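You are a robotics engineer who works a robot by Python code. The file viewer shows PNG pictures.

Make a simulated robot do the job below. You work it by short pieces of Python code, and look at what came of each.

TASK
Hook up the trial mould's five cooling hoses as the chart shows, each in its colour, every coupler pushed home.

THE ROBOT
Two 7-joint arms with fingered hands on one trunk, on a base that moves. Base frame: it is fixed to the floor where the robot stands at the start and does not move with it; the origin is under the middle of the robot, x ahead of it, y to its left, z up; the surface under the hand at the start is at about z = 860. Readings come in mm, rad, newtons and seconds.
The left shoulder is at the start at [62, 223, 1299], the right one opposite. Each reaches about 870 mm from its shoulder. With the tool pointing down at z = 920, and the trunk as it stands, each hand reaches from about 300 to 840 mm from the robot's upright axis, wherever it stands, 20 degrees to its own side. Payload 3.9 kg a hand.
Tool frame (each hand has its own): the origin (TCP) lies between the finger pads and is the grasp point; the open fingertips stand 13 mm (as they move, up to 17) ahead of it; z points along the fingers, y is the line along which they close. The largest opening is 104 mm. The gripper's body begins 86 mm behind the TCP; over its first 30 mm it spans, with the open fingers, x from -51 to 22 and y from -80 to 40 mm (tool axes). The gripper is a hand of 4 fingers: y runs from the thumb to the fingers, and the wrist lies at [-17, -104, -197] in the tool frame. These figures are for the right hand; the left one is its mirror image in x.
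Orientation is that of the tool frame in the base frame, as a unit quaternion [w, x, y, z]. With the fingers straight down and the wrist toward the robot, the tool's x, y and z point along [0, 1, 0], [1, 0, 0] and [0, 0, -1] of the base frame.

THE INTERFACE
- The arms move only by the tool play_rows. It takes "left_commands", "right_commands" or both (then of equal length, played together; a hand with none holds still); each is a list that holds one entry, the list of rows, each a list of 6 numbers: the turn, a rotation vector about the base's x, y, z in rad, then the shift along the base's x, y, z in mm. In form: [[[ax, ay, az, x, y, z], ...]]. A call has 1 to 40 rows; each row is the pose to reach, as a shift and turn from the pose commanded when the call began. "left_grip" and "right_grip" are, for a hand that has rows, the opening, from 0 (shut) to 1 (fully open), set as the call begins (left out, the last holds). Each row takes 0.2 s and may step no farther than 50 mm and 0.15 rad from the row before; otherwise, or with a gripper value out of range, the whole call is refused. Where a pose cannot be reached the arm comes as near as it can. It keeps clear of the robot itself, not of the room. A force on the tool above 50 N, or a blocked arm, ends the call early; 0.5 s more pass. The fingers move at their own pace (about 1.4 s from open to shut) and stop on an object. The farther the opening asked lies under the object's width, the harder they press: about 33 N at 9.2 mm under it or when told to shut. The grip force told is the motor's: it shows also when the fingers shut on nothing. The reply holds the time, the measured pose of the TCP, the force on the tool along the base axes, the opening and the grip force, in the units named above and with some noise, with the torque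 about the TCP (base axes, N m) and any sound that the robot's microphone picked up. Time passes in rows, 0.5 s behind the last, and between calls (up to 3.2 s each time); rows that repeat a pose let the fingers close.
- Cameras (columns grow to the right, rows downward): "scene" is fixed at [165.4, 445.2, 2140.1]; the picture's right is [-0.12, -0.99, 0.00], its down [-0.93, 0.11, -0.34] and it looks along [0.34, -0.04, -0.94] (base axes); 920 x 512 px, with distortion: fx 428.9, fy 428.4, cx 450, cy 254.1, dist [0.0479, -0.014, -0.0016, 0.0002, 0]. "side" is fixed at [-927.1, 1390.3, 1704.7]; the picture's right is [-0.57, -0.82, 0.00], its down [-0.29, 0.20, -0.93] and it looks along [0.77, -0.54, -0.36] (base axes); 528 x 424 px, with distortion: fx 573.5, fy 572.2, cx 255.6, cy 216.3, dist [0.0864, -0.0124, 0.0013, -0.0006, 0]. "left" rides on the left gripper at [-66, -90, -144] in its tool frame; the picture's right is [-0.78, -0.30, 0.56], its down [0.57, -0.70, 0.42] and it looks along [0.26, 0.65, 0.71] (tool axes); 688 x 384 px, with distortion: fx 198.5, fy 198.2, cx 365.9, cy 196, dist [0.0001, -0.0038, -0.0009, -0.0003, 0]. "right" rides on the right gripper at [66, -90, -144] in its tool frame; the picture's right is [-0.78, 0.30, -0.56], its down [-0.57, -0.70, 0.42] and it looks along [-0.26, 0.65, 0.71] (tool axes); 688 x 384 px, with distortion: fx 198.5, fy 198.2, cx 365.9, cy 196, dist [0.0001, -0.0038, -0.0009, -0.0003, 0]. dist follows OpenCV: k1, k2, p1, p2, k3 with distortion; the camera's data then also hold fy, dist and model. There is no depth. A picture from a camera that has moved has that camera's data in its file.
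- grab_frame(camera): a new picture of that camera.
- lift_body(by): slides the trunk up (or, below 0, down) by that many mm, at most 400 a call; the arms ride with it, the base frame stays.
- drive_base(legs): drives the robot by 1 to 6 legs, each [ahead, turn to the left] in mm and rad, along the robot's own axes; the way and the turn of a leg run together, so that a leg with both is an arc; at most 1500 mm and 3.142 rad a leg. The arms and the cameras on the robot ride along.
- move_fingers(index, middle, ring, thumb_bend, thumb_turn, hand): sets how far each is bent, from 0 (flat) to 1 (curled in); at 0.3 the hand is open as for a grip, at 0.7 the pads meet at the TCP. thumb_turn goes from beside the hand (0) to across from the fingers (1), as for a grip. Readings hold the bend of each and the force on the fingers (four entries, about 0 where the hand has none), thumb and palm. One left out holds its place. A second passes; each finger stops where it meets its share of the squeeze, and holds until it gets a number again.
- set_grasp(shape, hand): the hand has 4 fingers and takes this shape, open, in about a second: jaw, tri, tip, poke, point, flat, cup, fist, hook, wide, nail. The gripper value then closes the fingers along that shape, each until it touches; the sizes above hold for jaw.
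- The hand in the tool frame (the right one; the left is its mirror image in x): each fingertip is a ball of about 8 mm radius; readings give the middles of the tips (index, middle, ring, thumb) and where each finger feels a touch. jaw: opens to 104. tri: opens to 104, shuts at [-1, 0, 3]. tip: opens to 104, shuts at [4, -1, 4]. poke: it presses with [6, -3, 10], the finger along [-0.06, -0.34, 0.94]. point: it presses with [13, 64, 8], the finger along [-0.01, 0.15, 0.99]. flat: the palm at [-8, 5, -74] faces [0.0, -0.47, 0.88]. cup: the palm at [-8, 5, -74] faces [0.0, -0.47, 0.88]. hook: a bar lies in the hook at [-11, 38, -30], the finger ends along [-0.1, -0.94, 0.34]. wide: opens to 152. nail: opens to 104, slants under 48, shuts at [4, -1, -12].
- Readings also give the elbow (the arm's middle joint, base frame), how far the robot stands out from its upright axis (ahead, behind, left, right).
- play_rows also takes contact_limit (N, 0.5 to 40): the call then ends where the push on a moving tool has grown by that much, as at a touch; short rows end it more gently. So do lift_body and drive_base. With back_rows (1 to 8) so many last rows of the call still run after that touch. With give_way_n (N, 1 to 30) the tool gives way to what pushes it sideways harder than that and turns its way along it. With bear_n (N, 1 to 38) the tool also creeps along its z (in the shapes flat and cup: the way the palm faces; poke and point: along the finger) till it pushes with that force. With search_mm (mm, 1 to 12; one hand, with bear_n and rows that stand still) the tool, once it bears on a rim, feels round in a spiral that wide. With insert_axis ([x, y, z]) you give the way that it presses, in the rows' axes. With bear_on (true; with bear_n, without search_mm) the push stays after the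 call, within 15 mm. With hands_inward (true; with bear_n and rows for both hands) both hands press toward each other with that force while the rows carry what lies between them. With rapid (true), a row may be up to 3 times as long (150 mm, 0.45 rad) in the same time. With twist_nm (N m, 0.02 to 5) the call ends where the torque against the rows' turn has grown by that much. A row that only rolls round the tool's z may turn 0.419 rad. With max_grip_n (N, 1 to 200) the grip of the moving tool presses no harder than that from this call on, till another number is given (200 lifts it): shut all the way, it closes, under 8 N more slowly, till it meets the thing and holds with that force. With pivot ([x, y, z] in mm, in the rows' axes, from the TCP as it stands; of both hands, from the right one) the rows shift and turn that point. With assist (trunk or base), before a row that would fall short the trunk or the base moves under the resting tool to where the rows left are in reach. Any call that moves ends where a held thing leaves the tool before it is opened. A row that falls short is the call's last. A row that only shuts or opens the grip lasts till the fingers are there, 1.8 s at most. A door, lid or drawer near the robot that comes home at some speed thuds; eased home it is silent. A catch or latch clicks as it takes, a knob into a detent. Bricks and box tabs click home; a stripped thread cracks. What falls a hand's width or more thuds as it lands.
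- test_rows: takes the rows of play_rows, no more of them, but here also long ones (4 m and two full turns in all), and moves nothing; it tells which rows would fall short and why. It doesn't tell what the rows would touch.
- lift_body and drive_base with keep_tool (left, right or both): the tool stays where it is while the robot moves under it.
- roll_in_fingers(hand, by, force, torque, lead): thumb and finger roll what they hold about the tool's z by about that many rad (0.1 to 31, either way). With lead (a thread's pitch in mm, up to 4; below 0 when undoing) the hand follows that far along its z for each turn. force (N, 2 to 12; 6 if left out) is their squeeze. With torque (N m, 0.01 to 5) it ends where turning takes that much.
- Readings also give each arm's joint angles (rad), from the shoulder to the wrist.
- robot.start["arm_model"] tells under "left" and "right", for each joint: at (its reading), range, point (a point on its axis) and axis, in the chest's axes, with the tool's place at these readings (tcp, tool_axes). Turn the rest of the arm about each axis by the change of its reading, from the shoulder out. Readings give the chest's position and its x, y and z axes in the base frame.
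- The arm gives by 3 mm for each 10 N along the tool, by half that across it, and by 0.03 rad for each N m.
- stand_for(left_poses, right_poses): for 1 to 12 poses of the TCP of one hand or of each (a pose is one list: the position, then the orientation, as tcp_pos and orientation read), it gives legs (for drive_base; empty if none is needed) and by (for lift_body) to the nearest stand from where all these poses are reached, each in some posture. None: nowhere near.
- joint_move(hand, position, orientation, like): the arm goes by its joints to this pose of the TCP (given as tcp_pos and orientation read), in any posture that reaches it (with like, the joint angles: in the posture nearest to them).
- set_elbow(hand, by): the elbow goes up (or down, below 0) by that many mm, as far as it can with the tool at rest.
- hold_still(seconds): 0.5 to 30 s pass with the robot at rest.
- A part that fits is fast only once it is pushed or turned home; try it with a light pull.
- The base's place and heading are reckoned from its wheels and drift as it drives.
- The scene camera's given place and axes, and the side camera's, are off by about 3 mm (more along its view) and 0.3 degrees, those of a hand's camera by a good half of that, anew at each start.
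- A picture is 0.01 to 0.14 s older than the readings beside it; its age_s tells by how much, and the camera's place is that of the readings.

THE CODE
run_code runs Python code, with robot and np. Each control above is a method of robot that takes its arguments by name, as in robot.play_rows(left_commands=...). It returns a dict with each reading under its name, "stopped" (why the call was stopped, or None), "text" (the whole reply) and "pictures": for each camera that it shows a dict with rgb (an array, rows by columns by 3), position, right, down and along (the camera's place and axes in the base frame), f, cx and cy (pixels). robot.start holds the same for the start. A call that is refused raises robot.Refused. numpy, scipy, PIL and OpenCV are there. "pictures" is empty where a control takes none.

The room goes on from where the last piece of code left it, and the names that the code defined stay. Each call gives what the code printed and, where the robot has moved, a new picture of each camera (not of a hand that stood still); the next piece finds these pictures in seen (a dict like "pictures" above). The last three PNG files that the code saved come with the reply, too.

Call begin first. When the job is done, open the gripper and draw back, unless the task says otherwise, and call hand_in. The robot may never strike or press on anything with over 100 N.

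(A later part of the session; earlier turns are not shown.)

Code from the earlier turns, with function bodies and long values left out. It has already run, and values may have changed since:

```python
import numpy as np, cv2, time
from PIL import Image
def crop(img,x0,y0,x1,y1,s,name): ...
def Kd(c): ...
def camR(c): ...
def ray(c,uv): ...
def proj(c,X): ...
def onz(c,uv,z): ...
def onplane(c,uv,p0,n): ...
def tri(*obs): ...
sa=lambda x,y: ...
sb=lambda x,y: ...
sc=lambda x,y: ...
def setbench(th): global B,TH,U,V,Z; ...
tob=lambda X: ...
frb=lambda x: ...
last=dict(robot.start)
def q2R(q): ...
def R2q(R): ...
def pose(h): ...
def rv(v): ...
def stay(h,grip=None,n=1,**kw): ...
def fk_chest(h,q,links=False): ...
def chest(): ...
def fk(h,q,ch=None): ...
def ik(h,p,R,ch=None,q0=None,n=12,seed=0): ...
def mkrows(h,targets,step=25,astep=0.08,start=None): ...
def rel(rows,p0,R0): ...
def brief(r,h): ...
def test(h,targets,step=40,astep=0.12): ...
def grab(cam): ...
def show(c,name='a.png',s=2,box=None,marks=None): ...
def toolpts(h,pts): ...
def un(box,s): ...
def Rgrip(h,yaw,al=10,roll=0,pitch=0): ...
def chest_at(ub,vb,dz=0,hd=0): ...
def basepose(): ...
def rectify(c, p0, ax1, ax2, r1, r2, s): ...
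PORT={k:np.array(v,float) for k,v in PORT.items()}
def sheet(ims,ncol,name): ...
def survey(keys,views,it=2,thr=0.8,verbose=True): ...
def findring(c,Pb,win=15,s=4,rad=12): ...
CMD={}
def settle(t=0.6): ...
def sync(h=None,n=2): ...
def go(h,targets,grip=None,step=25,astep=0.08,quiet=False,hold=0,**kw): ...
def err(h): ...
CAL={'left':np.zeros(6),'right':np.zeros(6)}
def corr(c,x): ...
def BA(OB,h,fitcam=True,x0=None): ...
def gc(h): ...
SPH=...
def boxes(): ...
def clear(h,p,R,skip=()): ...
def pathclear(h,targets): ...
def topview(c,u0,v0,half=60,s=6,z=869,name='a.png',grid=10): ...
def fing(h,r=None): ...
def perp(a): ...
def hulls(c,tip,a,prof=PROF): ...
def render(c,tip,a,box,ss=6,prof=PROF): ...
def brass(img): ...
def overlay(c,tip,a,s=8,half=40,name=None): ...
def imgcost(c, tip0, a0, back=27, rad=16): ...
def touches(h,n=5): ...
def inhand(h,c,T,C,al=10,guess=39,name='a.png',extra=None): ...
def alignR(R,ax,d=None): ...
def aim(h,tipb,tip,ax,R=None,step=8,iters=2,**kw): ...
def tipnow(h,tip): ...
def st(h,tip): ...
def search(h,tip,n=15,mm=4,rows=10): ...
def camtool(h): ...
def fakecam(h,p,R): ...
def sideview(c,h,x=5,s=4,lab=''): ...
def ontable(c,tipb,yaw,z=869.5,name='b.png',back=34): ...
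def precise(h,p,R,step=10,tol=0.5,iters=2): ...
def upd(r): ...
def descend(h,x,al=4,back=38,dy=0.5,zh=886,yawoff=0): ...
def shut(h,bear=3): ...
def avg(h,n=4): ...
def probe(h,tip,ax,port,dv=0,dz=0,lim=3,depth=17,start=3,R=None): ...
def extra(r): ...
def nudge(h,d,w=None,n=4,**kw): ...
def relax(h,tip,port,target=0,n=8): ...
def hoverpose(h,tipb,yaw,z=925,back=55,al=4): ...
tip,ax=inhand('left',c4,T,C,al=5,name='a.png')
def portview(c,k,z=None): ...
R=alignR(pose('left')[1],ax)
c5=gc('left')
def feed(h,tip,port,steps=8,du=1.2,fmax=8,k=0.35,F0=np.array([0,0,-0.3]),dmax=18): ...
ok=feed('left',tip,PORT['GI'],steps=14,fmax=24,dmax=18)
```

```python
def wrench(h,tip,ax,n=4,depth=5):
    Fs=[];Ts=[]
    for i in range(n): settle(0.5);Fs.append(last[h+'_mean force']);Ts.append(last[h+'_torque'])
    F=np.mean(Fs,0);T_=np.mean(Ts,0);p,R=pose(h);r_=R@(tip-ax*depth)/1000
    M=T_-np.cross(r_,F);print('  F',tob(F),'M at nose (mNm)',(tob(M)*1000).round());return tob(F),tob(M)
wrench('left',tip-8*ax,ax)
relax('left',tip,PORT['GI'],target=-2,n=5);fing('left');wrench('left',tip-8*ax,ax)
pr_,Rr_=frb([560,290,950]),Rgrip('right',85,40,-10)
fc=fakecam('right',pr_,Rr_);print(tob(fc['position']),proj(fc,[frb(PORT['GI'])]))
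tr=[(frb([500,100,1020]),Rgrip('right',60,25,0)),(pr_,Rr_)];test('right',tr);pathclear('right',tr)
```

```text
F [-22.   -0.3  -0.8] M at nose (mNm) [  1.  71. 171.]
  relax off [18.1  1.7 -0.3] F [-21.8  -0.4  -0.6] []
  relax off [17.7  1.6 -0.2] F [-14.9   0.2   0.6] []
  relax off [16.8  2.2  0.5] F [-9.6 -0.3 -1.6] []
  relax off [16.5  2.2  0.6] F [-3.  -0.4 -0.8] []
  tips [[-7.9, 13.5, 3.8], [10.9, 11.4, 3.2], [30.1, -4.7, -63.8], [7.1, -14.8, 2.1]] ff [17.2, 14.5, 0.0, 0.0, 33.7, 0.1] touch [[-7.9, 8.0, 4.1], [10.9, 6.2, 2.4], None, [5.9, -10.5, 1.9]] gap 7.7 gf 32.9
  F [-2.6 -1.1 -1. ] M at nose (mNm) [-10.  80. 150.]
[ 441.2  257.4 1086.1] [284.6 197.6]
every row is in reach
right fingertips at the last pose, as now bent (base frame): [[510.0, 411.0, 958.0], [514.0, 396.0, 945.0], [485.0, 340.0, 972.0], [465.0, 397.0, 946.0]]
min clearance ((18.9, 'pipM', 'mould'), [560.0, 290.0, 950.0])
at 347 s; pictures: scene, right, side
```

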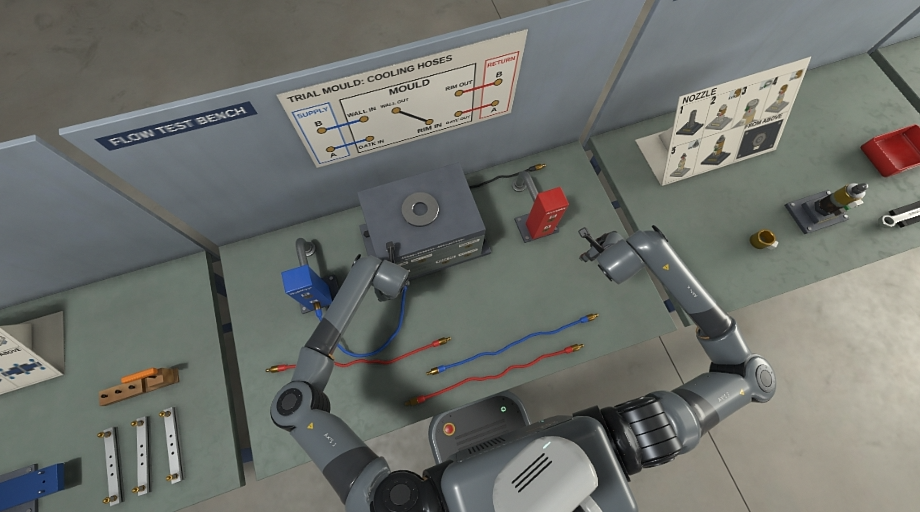

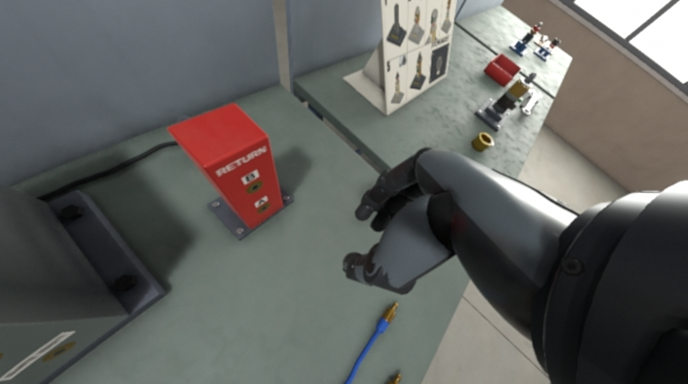

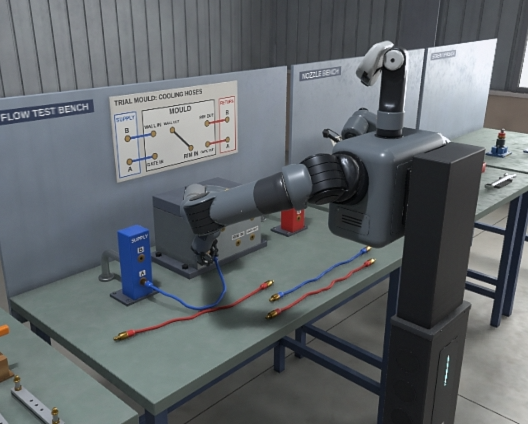

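```python
tr[-1]=(frb([548,285,950]),Rr_);go('right',tr)
settle();cr=avg('right');uv=proj(cr,frb(PORT['GI']));i1=show(cr,None,10,(uv[0]-45,uv[1]-30,uv[0]+20,uv[1]+35))
r=stay('left',0.26,n=5);brief(r,'left');fing('left')
cr=avg('right');i2=show(cr,None,10,(uv[0]-45,uv[1]-30,uv[0]+20,uv[1]+35));sheet([cv2.convertScaleAbs(i,alpha=1.5) for i in (i1,i2)],2,'a.png')
```

```text
[right] t=350.8 uvz=[547.6 285.1 947. ] F=[ 0.4 -0.4  0. ] gap=33.0 gf=0.0 stop=None
[left] t=353.6 uvz=[614.9 427.  922.2] F=[-0.6 -0.3  0.2] gap=27.3 gf=0.1 stop=None
  tips [[-8.1, 22.1, 4.1], [11.1, 21.0, 3.4], [29.5, -6.6, -53.4], [0.3, -22.4, 2.4]] ff [0.5, 0.0, 0.0, 0.0, 0.0, 0.0] touch [[-17.6, 31.2, -8.7], None, None, None] gap 27.3 gf 0.1
at 354 s; pictures: scene, right, left, side, a.png
```

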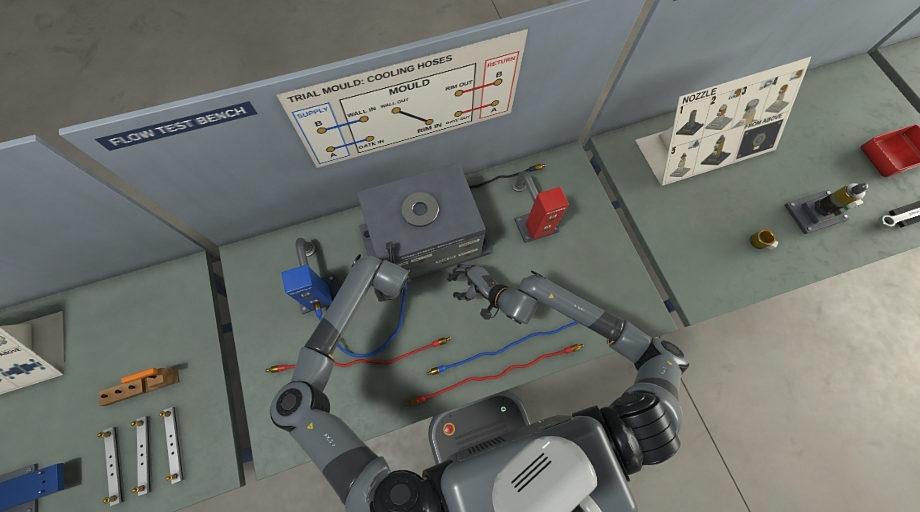

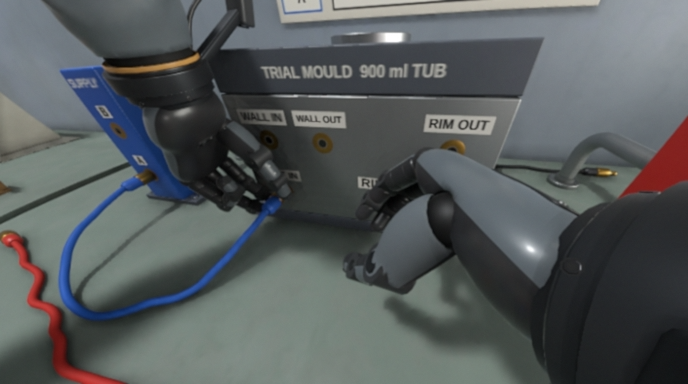

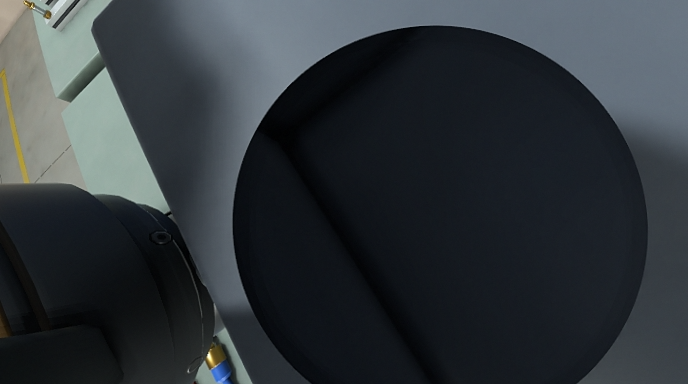

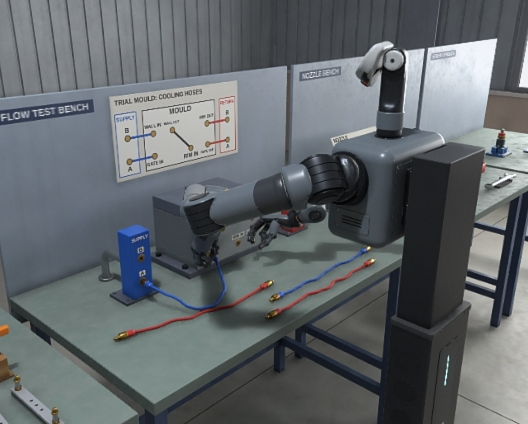

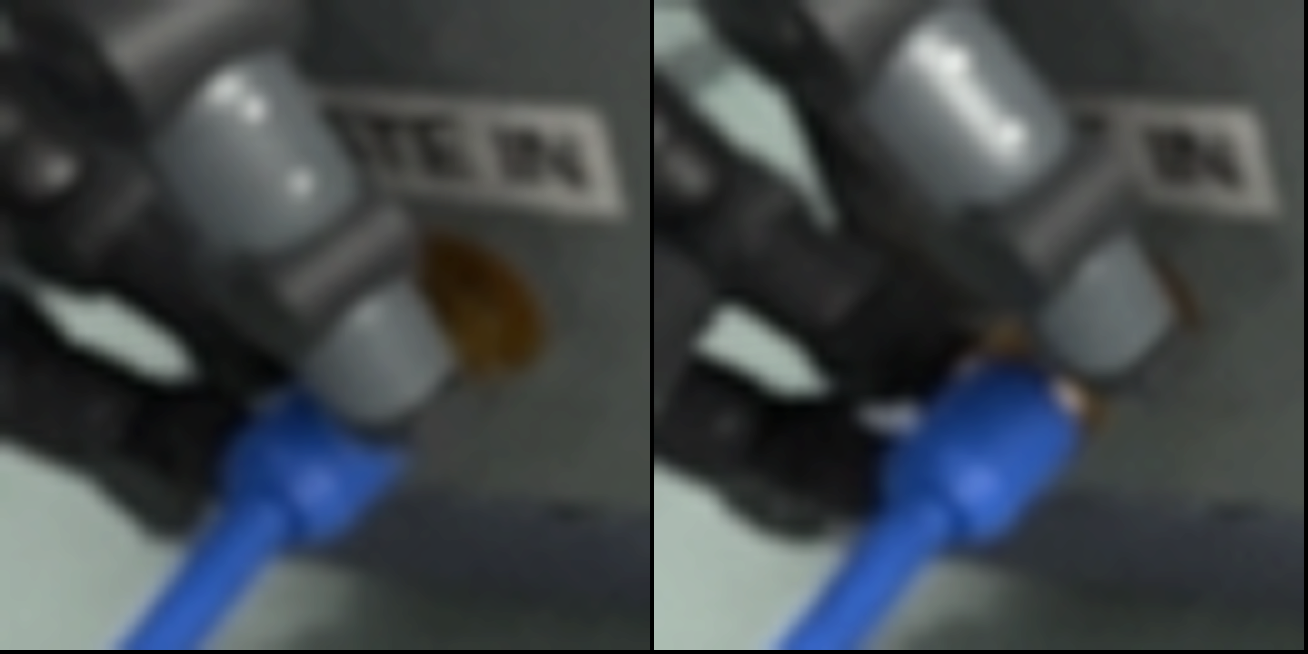

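```python
sync('left');Pin=CMD['left']
go('left',[(Pin[0]+frb([-6,0,0]),None),(Pin[0]+frb([-15,0,0])-Pin[1][:,2]*30,None),(frb([570,430,955]),Rgrip('left',0,8,30))],step=8)
settle();c6=avg('left')
im=topview(c6,620,423,half=40,s=10,z=919.5,name=None)
Image.fromarray(cv2.convertScaleAbs(im,alpha=1.4)).save('a.png');overlay(c6,frb(PORT['GI']+[16,0,0]),U,name='b.png');print(portview(c6,'WI'))
```

```text
[left] t=357.0 uvz=[568.9 431.5 955. ] F=[ 0.1 -0.2 -0.2] gap=26.9 gf=0.0 stop=None
(array([635.4, 422.4, 994.5]), 0.37)
at 358 s; pictures: scene, left, side, a.png, b.png
```

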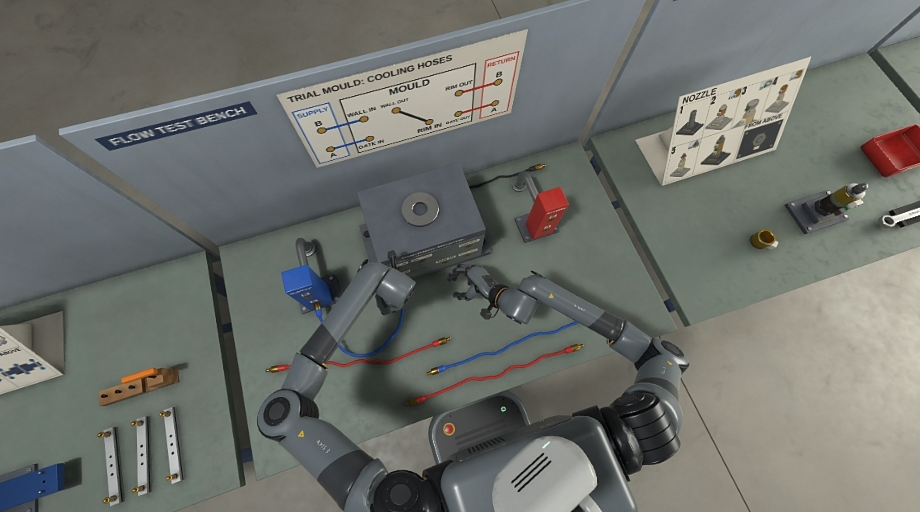

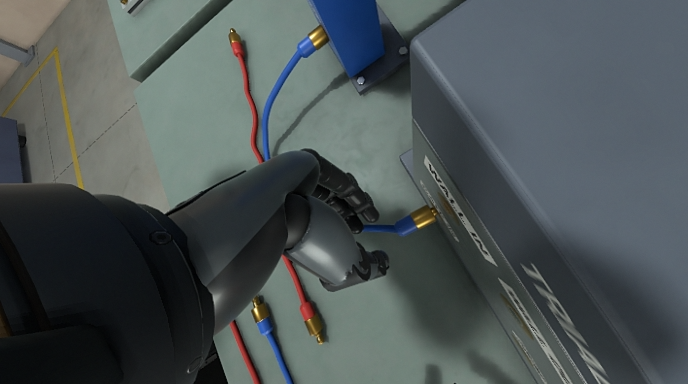

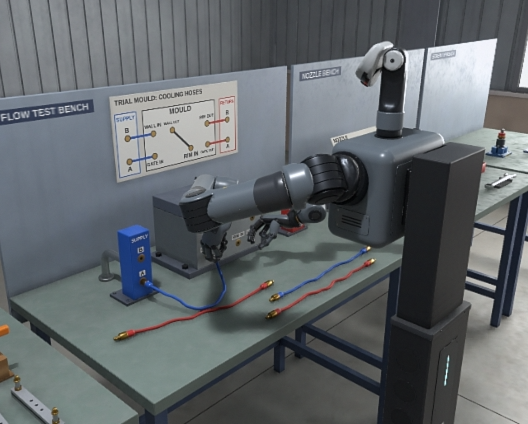

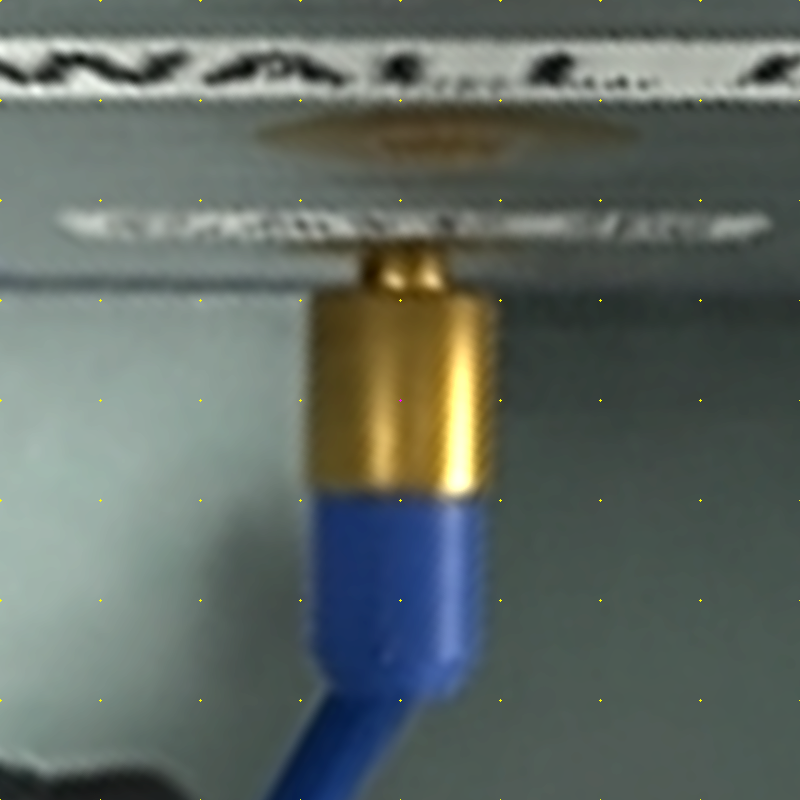

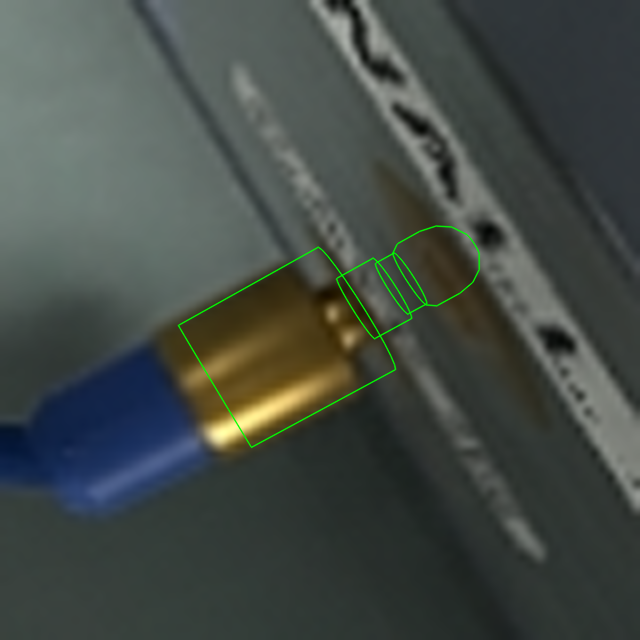

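```python
def gripframe(h,al,yaw,L=40,y=0.3,z=2.8):
    s=1 if h=='right' else -1;pa=np.radians(al);ya=np.radians(yaw)
    a=np.array([s*np.cos(pa)*np.cos(ya),np.sin(ya),np.sin(pa)*np.cos(ya)]);return np.array([0,y,z])+a*L,a
SPH=[q for q in SPH if q[0] not in('cam','cam2')]+[('cam',[68,-95,-151],12),('cam2',[72,-106,-162],13),('stalk1',[25,-72,-145],5.5),('stalk2',[37,-81,-148],5.5),('stalk3',[49,-90,-151],5.5)]
def regrip(h,port,depth,al=12,yaw=2,roll=32,L=40):
    tip,ax=gripframe(h,al,yaw,L);R=alignR(Rgrip(h,0,al,roll),ax);p=frb(port+[depth,0,0])-R@tip
    print('clear now',clear(h,p,R),'seated',clear(h,p+U*(16-depth),R))
    go(h,[(p-R[:,2]*28-U*4,R)],grip=0.32,step=8,quiet=True)
    r=go(h,[(p,R)],step=2.5,contact_limit=4,quiet=True)
    if r['stopped']: brief(r,h);fing(h);return None
    precise(h,p,R);stay(h,0.2,n=2);fing(h);stay(h,0.0,n=6);settle();fing(h);CMD[h]=None
    wrench(h,tip,ax,n=2);return tip,ax
def feed2(h,tip,ax,port,steps=14,du=1.4,fmax=26,dmax=20,F0=np.array([0,0,-0.2]),maxturn=0.2,thmax=6):
    turned=np.zeros(3);clicked=False
    def meas():
        e=[];Fs=[];Ts=[]
        for j in range(2): e+=extra(settle(0.5));Fs.append(last[h+'_mean force']);Ts.append(last[h+'_torque'])
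        p,R=pose(h);F=np.mean(Fs,0);r_=frb(port+[4,0,0])-p
        return tob(F)-F0,R.T@(np.mean(Ts,0)-np.cross(r_/1000,F)),r_,R,e
    F,M,r_,R,e=meas()
    for i in range(steps):
        d=np.r_[du,np.clip(0.35*F[1:],-0.9,0.9)]
        if np.hypot(*F[1:])>3: d[0]=0.3*du
        db=lambda m:np.sign(m)*max(0,abs(m)-0.015)
        w=np.array([0,np.clip(0.25*db(M[1]),-.01,.01),np.clip(0.6*db(M[2]),-.03,.03)])
        if np.linalg.norm(turned+w)>maxturn: w*=0
        turned+=w;wb=R@w
        sh=frb(d)+(r_-rv(wb)@r_)
        r=upd(robot.play_rows(**{h+'_commands':[[[float(x) for x in np.r_[wb,sh]]]*2]}));CMD[h]=None
        F,M,r_,R,e=meas();e=extra(r)+e;t=tipnow(h,tip)-port;tc=last.get(h+'_touch');thx=last[h+'_fingertips'][3][0]
        print(i,'off',t,'F',F,'Myz',(M[1:]*1000).round(),'turn',np.degrees(turned[1:]),'gf',last[h+'_grip_force'],'tz',[None if q is None else q[2] for q in tc] if tc else None,'thx',thx,e)
        if any('snap' in l or 'click' in l for l in e): clicked=True;break
        if r['stopped'] or -F[0]>fmax or t[0]>dmax or last[h+'_finger_gap']<5 or last[h+'_grip_force']<27 or abs(thx)>thmax: break
    return clicked
g=regrip('left',np.array([634.8,423,919.5]),11.2)
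if g: tip,ax=g;ok=feed2('left',tip,ax,PORT['GI'],steps=18);print(ok,clear('left',*pose('left')))
```

```text
clear now [(11.3, 'dipI', 'mould'), (11.8, 'tipI', 'mould'), (14.2, 'cam', 'mould')] seated [(6.5, 'dipI', 'mould'), (7.0, 'tipI', 'mould'), (14.2, 'cam', 'mould')]
  tips [[-7.0, 18.0, 4.0], [11.0, 18.0, 4.5], [29.5, -6.6, -53.4], [0.4, -18.4, 2.8]] ff [0.0, 0.0, 0.0, 0.0, 0.0, 0.0] touch None gap 20.8 gf 0.0
  tips [[-8.2, 14.1, 3.7], [11.0, 12.6, 2.9], [30.0, -5.4, -63.7], [0.7, -13.5, 2.0]] ff [16.1, 13.7, 0.1, 0.1, 31.4, 0.0] touch [[-6.9, 9.3, 4.1], [11.0, 8.4, 2.7], None, [0.9, -8.7, 2.2]] gap 11.2 gf 33.1
  F [ 0.8 -1.5  0.5] M at nose (mNm) [-41.  -1.  64.]
0 off [12.4  1.  -0.3] F [-2.1 -0.3  0.5] Myz [-16. -20.] turn [-0.4 -1.7] gf 33.2 tz [4.5, 2.4, None, 2.4] thx 0.7 []
1 off [12.6  1.3 -0.3] F [-4.8  0.7  0.4] Myz [39.  2.] turn [-0.4 -1.9] gf 33.5 tz [4.0, 1.6, None, 2.0] thx 0.7 []
2 off [12.8  1.2 -0.6] F [-7.   0.4  0.1] Myz [ -0. -23.] turn [-0.  -1.9] gf 32.8 tz [4.1, 1.5, None, 1.9] thx 2.6 []
3 off [13.2  1.8  0. ] F [-9.   0.9  0.3] Myz [-9.  3.] turn [-0.  -2.1] gf 33.4 tz [4.0, 2.2, None, 1.9] thx 2.6 []
4 off [12.3  0.3 -1.1] F [-11.1   0.5  -0.8] Myz [-24.  10.] turn [-0.  -2.1] gf 32.7 tz [3.9, 1.9, None, 2.4] thx 0.8 []
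5 off [12.8  0.7 -1.4] F [-13.4   0.1   0.1] Myz [-8.  7.] turn [-0.2 -2.1] gf 32.6 tz [3.1, 2.3, None, 1.4] thx 1.9 []
6 off [14.   0.8  0. ] F [-15.2   0.2   0.6] Myz [-6. -8.] turn [-0.2 -2.1] gf 33.1 tz [3.6, 2.1, None, 2.5] thx 1.9 []
7 off [15.6  0.6 -1. ] F [-11.7   0.    0.3] Myz [-40.   8.] turn [-0.2 -2.1] gf 33.3 tz [4.3, 1.9, None, 2.0] thx 0.5 ['heard: snap']
True [(7.9, 'tipI', 'mould'), (8.3, 'dipI', 'mould'), (13.2, 'cam', 'mould')]
at 382 s; pictures: scene, left, side
```

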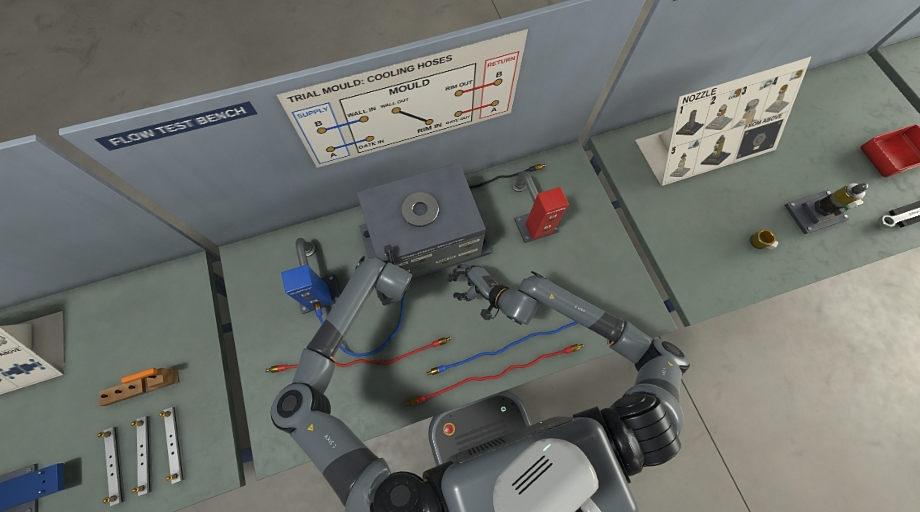

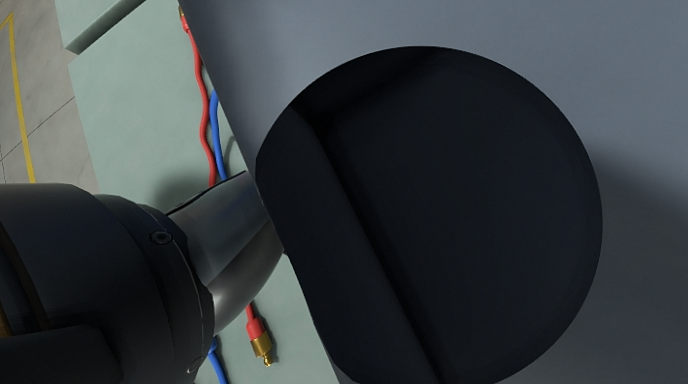

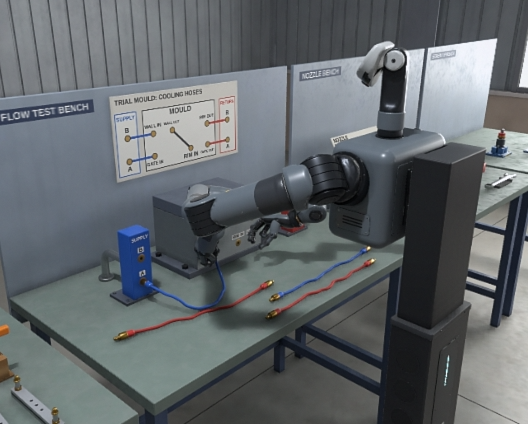

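```python
def finish(h,tip,key,al=8,roll=30,openg=0.28,look=True):
    port=PORT[key]
    nudge(h,[1.2,0,0],n=2);settle(0.5);print('  seated',tipnow(h,tip)-port,tob(last[h+'_mean force']))
    for tgt in (4,0):
        for i in range(6):
            F=tob(last[h+'_mean force'])-[tgt,0,-0.3]
            if abs(F[0])<1.3 and np.abs(F[1:]).max()<2: break
            r=nudge(h,np.clip(F*[0.5,0.25,0.25],-4,4),n=2);e=extra(r)+extra(settle(0.5))
            if e: print(e)
        print('  target',tgt,'off',tipnow(h,tip)-port,'F',tob(last[h+'_mean force']))
    stay(h,openg,n=5);sync(h,1);p,R=CMD[h]
    go(h,[(p+frb([-4,0,0]),None),(p+frb([-12,0,0])-R[:,2]*30,None),(frb(port+[-65,7*(1 if h=='left' else -1),36]),Rgrip(h,0,al,roll))],step=8,quiet=True)
    settle();c=avg(h);im=topview(c,port[0]-15,port[1],half=40,s=8,z=port[2],name=None)
    Image.fromarray(cv2.convertScaleAbs(im,alpha=1.4)).save('a.png');return c
c6=finish('left',tip,'GI')
```

```text
seated [16.1  0.6 -1.1] [-13.3   0.4  -0.3]
  target 4 off [15.4  1.  -0.9] F [ 4.7 -1.3  0.1]
  target 0 off [15.7  1.  -0.8] F [-0.7 -0.3 -1.9]
at 394 s; pictures: scene, left, side, a.png
```

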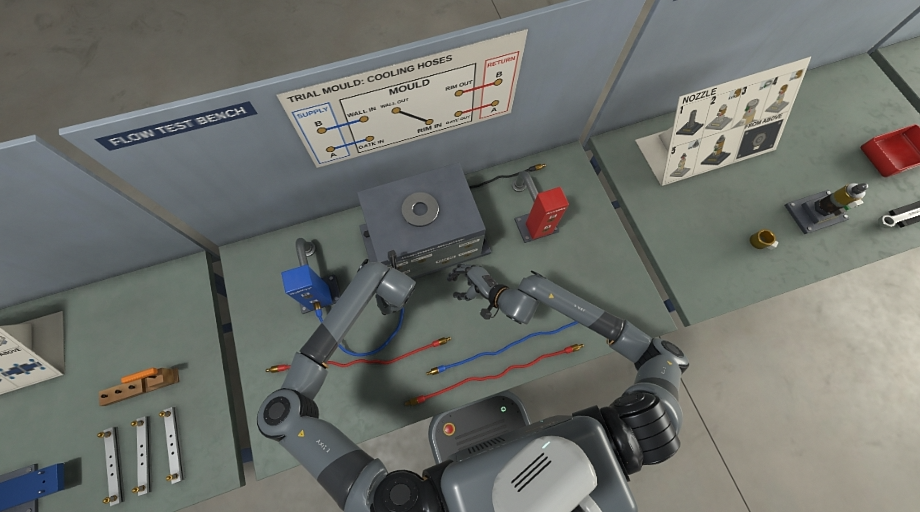

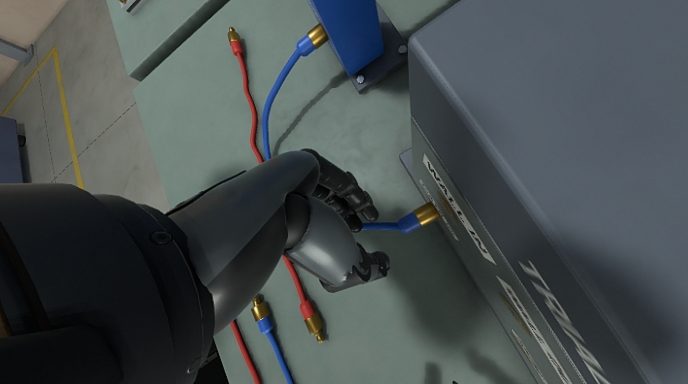

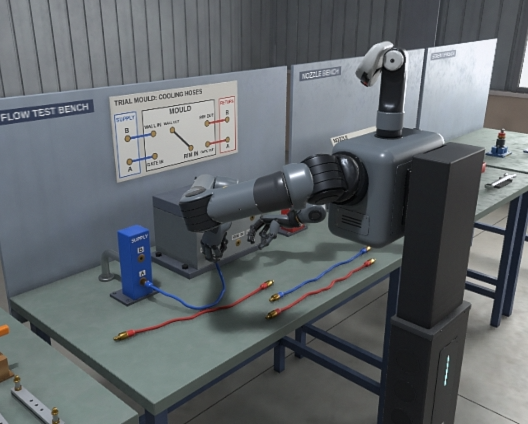

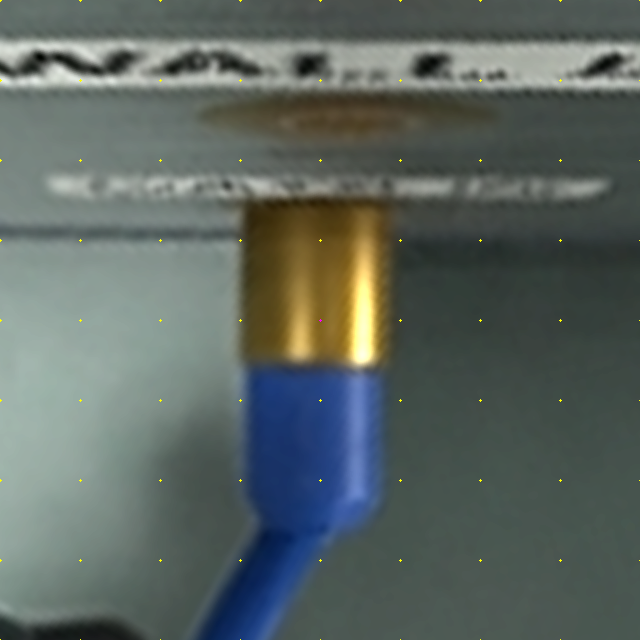

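```python
go('left',[(frb([540,450,1030]),None),(frb([480,680,1100]),Rgrip('left',-10,10,15))])
go('right',[(frb([520,200,1000]),Rgrip('right',50,30,0)),(frb([520,150,1000]),Rgrip('right',10,25,10))])
r=upd(robot.set_elbow(hand='right',by=150));print(r['right_joint angles'],tob(r['right_elbow']));CMD['right']=None
rviews=[]
plan=[([540,200,950],0,15,20),([530,260,940],0,10,30),([550,130,960],10,35,0),([520,60,950],0,20,10),([540,-40,930],0,10,30),([550,-130,950],5,30,0),([540,-40,980],10,40,0),([500,-110,1000],20,15,0)]
tg=[(frb(p),Rgrip('right',y,a,ro)) for p,y,a,ro in plan];test('right',tg);sync('right');pathclear('right',tg)
for t_ in tg:
    go('right',[t_],quiet=True);settle(0.8);rviews.append(('right',grab('right')))
print(last['right_joint angles'],tob(last['right_elbow']))
PORT['RA']=np.array([633,-44,919.]);PORT['RB']=np.array([633,-44,994.]);PL={k:v.copy() for k,v in PORT.items()}
OBr=survey(['RI','GO','RO','RA','RB'],rviews,thr=0.7)
xr,pr=BA({k:v for k,v in OBr.items() if len(v)>=2},'right')
```

```text
[left] t=397.4 uvz=[ 481.5  679.8 1099.3] F=[ 1.1 -0.2  0.3] gap=30.5 gf=0.0 stop=None
fell short [ -3.8  95.2 -30.6]
[right] t=398.9 uvz=[535.7 244.  969.4] F=[0.2 0.1 0.2] gap=33.0 gf=0.1 stop=None right hand out of reach, approached as far as the arm can: row 5 (row 5: joint 5 at its end (1 is at the shoulder); short by 11.0 mm and 0.087 rad)
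[0.215, 0.869, -0.572, 2.119, -2.859, 0.918, -1.592] [ 176.1 -116.7 1116.8]
every row is in reach
right fingertips at the last pose, as now bent (base frame): [[533.0, -18.0, 999.0], [517.0, -29.0, 994.0], [472.0, -21.0, 1045.0], [500.0, 17.0, 998.0]]
min clearance ((46.2, 'pipI', 'mould'), [536.0, 242.0, 969.0])
[0.942, 1.773, -1.314, 2.063, -2.306, 1.121, -0.963] [ 157.2 -185.5 1373.8]
RI [631.4 282.  929.8] [(0, 0.81), (1, 0.82)] [0.3, 0.3]
GO [633.2 213.  920.9] [(0, 0.81), (1, 0.79), (2, 0.9)] [0.8, 1.3, 1.5]
RO [632.9 213.  997. ] [(0, 0.88), (1, 0.83), (2, 0.9)] [0.9, 1.3, 1.6]
RA [631.2 -42.2 922. ] [(0, 0.72), (2, 0.85), (3, 0.85), (4, 0.74), (5, 0.9), (6, 0.91), (7, 0.73)] [0.7, 1.3, 1.0, 1.7, 1.8, 1.7, 0.6]
RB [631.5 -42.4 996.5] [(2, 0.81), (3, 0.89), (4, 0.85), (5, 0.91), (6, 0.92), (7, 0.74)] [1.7, 0.8, 1.6, 1.6, 1.7, 0.7]
cam [-1.4 -0.5  3.6] [-0.01, -0.05, 0.0] rms 0.690151994419052 before 1.152188682079951
RI [634.1 282.1 921.7]
GO [634.2 212.3 919.6]
RO [633.9 212.2 994.9]
RA [633.  -43.3 919.7]
RB [633.  -43.4 994.5]
at 422 s; pictures: scene, right, left, side
```

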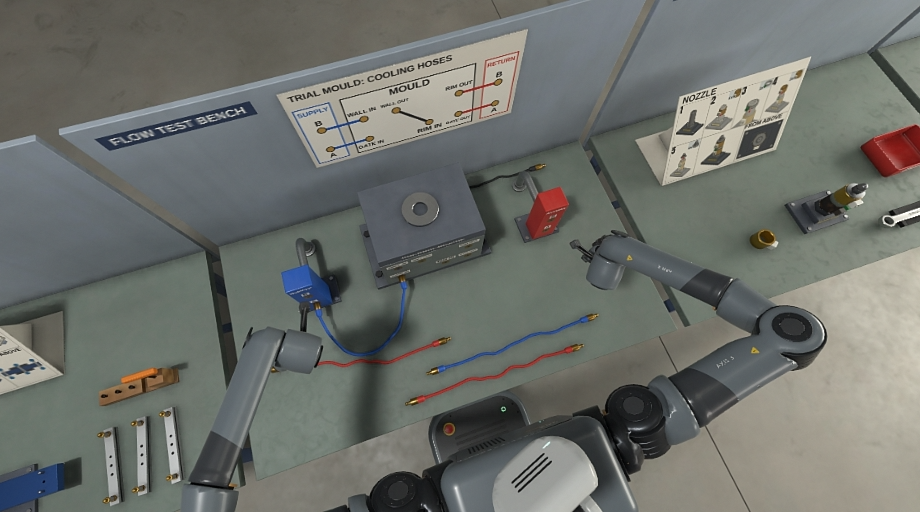

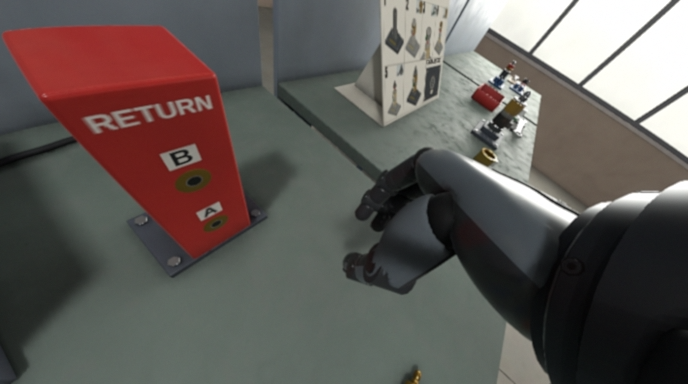

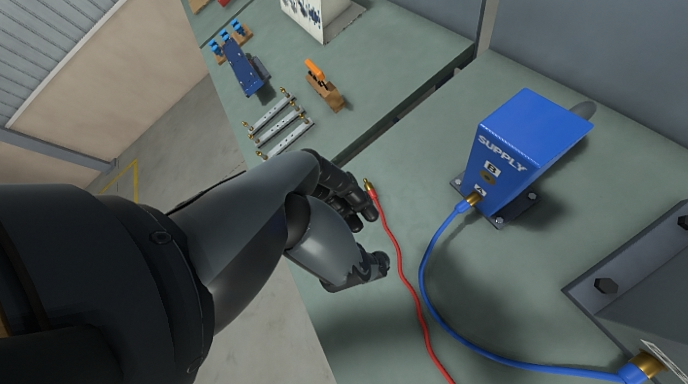

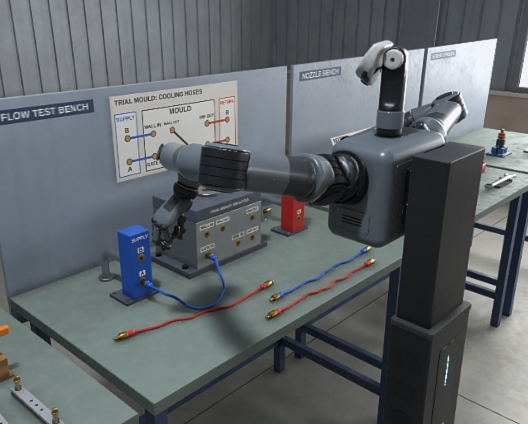

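```python
CAL['right']=xr;PORT.update({k:v.copy() for k,v in PL.items()});PORT['RA']=np.array([633,-43.3,919.5]);PORT['RB']=np.array([633,-43.4,994.5]);PORT['GO']=np.array([634.1,212.6,919.4]);PORT['RO']=np.array([634,212.6,994.5])
def scenetip(u0,v0,half=150,s=3,name='b.png',z=869):
    Sc=grab('scene');return topview(Sc,u0+20.5,v0-2.5,half=half,s=s,grid=50,name=name,z=z)
tg=[(frb([450,100,1020]),Rgrip('right',-30,4,0)),(frb([425,300,980]),Rgrip('right',-85,4,0)),hoverpose('right',[418,334],-97)]
test('right',tg+[hoverpose('right',[418,334],-97,872,38)]);pathclear('right',tg+[hoverpose('right',[418,334],-97,872,38)])
```

```text
every row is in reach
right fingertips at the last pose, as now bent (base frame): [[313.0, 439.0, 867.0], [312.0, 459.0, 866.0], [340.0, 484.0, 923.0], [360.0, 452.0, 869.0]]
min clearance ((49.5, 'wrist', 'mould'), [423.0, 377.0, 890.0])
at 422 s; pictures: scene, side
```

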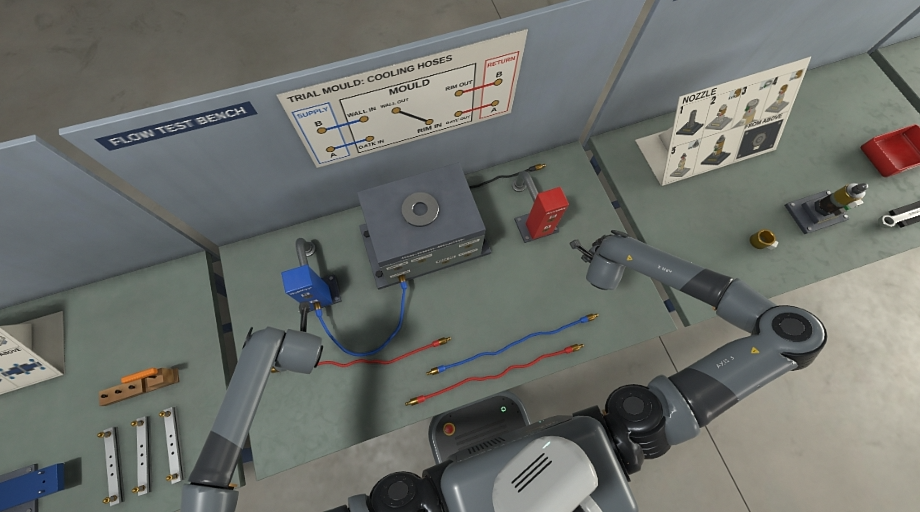

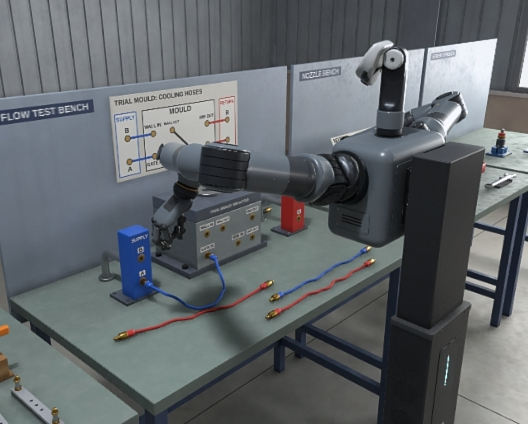

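```python
go('right',tg,grip=0.36);settle(0.8);c1=avg('right',3);print(last['right_joint angles'],tob(last['right_elbow']))
x=ontable(c1,[418,334],-97);topview(c1,418,355)
```

```text
[right] t=428.7 uvz=[426.  389.3 926.2] F=[ 0.4 -0.3  0.7] gap=37.6 gf=0.0 stop=None
[1.304, 0.241, -1.616, 1.009, -1.073, 1.501, 1.047] [ 391.7  115.7 1234.1]
on table: tip [421.3 338.6] yaw -90.8 cost 7.4
at 430 s; pictures: scene, right, side, b.png, a.png
```

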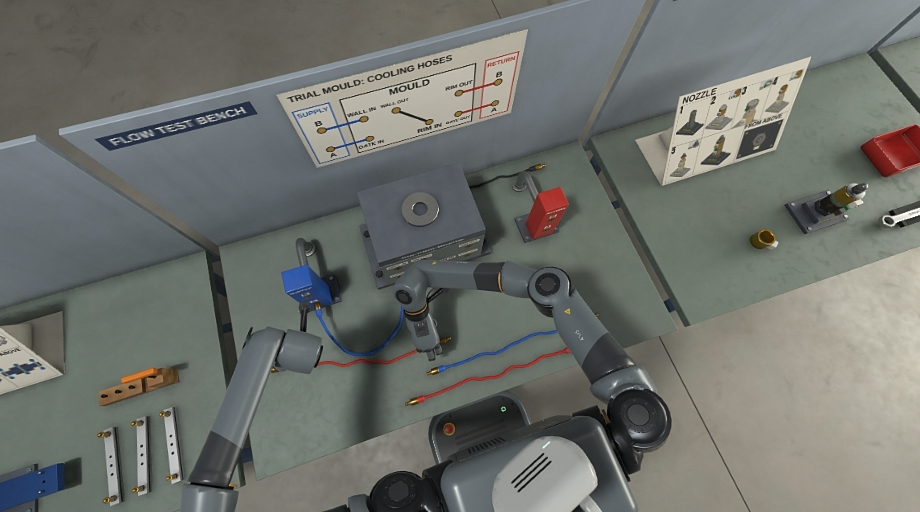

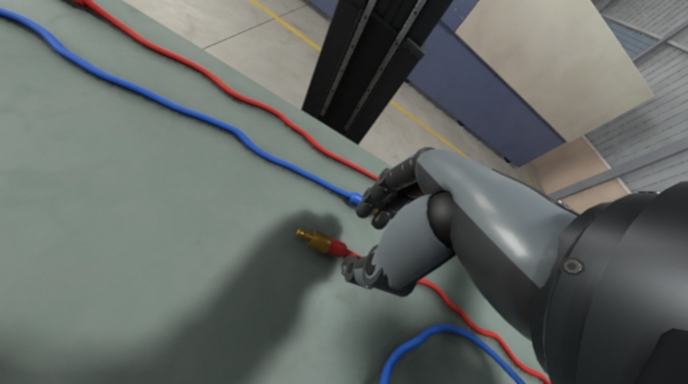

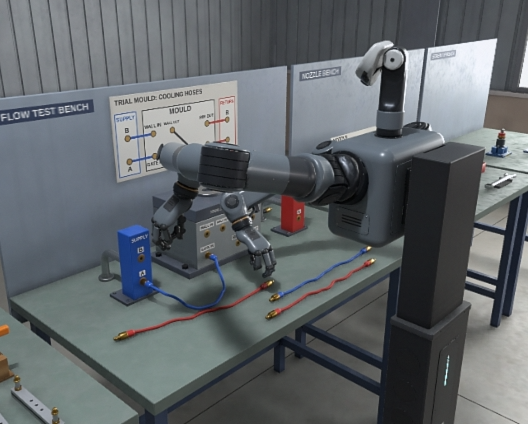

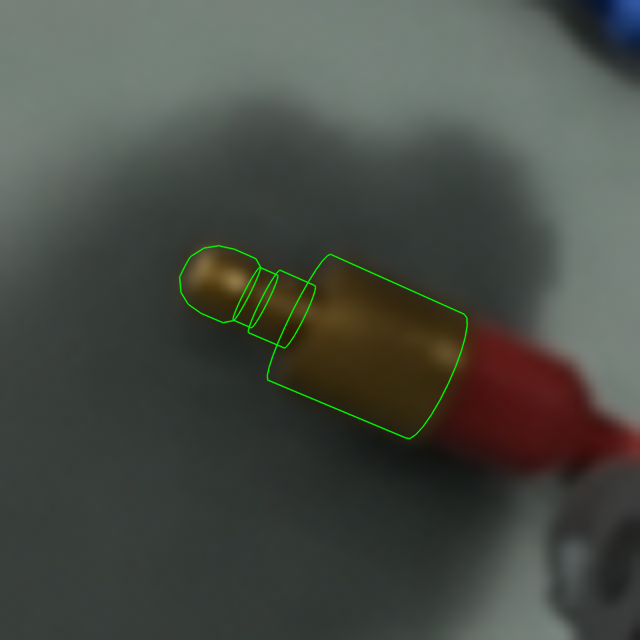

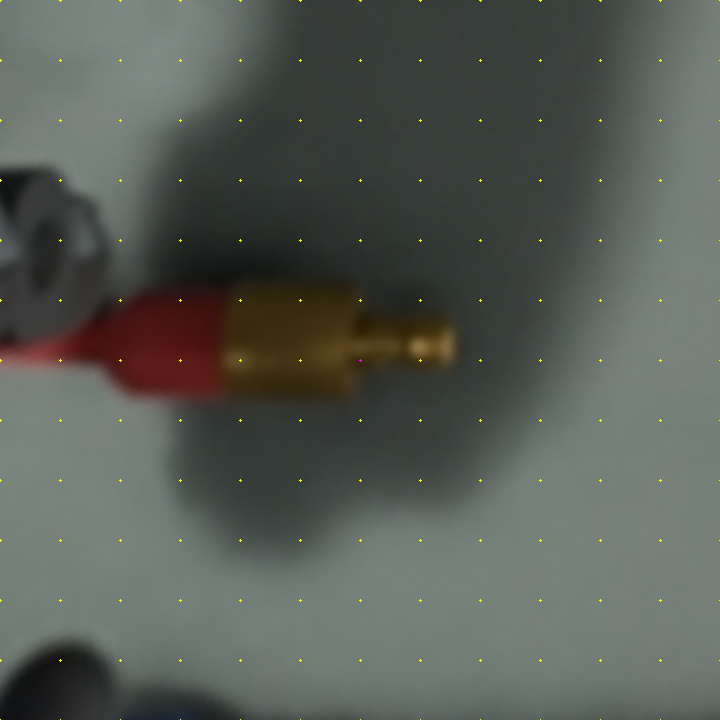

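```python
descend('right',x,al=5,back=39.5);shut('right')
sync('right');b=tob(CMD['right'][0])
tg=[(frb(b+[0,-5,40]),None),(frb([415,200,935]),Rgrip('right',-90,5,0)),(frb([445,60,940]),Rgrip('right',-68,5,8)),(frb([505,-30,940]),Rgrip('right',-28,5,20)),(frb([530,-43,925]),Rgrip('right',0,5,32))]
pathclear('right',tg);go('right',tg[:1],step=8,quiet=True);fing('right');go('right',tg[1:],step=14,astep=0.06)
T,C=touches('right');print(T,C);c4=avg('right',3);tip,ax=inhand('right',c4,T,C,al=5,name='a.png');fing('right');print(portview(c4,'RA'),portview(c4,'RB'))
```

```text
[(54.1, 'wrist', 'mould'), (95.3, 'cam2', 'mould'), (102.1, 'flange', 'mould')]
[right] t=437.1 uvz=[421.7 377.4 873.8] F=[ 0.5 -0.3  2.6] gap=38.4 gf=0.1 stop=None
  tips [[8.6, 26.2, 4.1], [-11.2, 25.9, 3.9], [-30.5, -7.5, -53.8], [0.5, -26.8, 2.2]] ff [0.0, 2.5, 0.0, 0.1, 0.0, 0.0] touch [None, [-15.3, 24.0, 12.5], None, None] gap 38.4 gf 0.1
[right] t=440.4 uvz=[420.4 377.2 873.3] F=[-0.6 -0.2  2.7] gap=20.4 gf=0.1 stop=None
  tips [[8.1, 18.6, 4.0], [-11.4, 17.3, 3.5], [-30.5, -7.5, -53.8], [-0.2, -19.2, 2.7]] ff [0.0, 2.7, 0.0, 0.0, 0.1, 0.1] touch [None, [-15.9, 15.4, 11.9], None, None] gap 20.4 gf 0.1
[right] t=442.9 uvz=[420.4 377.6 872.4] F=[-0.4 -0.1  1.8] gap=10.3 gf=33.1 stop=None
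  tips [[8.5, 14.6, 4.2], [-10.9, 13.9, 3.4], [-29.7, -3.9, -63.9], [-0.7, -13.4, 1.7]] ff [16.2, 16.5, 0.0, 0.0, 31.9, 0.0] touch [[8.0, 10.2, 4.7], [-10.7, 9.0, 3.0], None, [-1.4, -7.4, 3.1]] gap 10.3 gf 33.1
min clearance ((48.6, 'cam', 'ret'), [530.0, -43.0, 925.0])
  tips [[8.5, 14.6, 4.2], [-11.3, 12.5, 3.2], [-29.7, -3.9, -63.9], [1.0, -13.8, 1.9]] ff [17.3, 14.1, 0.1, 0.0, 31.7, 0.0] touch [[7.6, 10.1, 3.7], [-10.9, 8.8, 3.5], None, [0.2, -8.4, 2.5]] gap 10.2 gf 32.7
[right] t=455.6 uvz=[532.5 -44.9 924.2] F=[ 0.2  0.1 -1. ] gap=10.4 gf=33.2 stop=None
[[  8.   10.1   4.1]
 [-10.9   7.8   2.8]
 [ -0.2  -8.1   3.3]] [[  7.9  14.2   4.1]
 [-11.3  12.5   3.2]
 [  1.  -13.8   1.9]]
inhand: len 39.9 y 0.2 z 3.9 yaw 3.9 pitch 3.4 cost 35.1 tip [39.4  3.   9.7] | world tip [571.8 -43.9 918.4] dir deg (v,z) [-1.3 -4.9]
  tips [[7.9, 14.2, 4.1], [-11.3, 12.5, 3.2], [-29.7, -3.9, -63.9], [1.0, -13.8, 1.9]] ff [17.9, 13.7, 0.0, 0.0, 31.9, 0.1] touch [[8.1, 10.2, 3.6], [-10.7, 7.7, 2.6], None, [-0.1, -8.6, 3.3]] gap 10.0 gf 33.4
(array([632.4, -43.3, 919.5]), 0.74) (array([632.1, -43.4, 994.5]), 0.85)
at 458 s; pictures: scene, right, side, a.png
```

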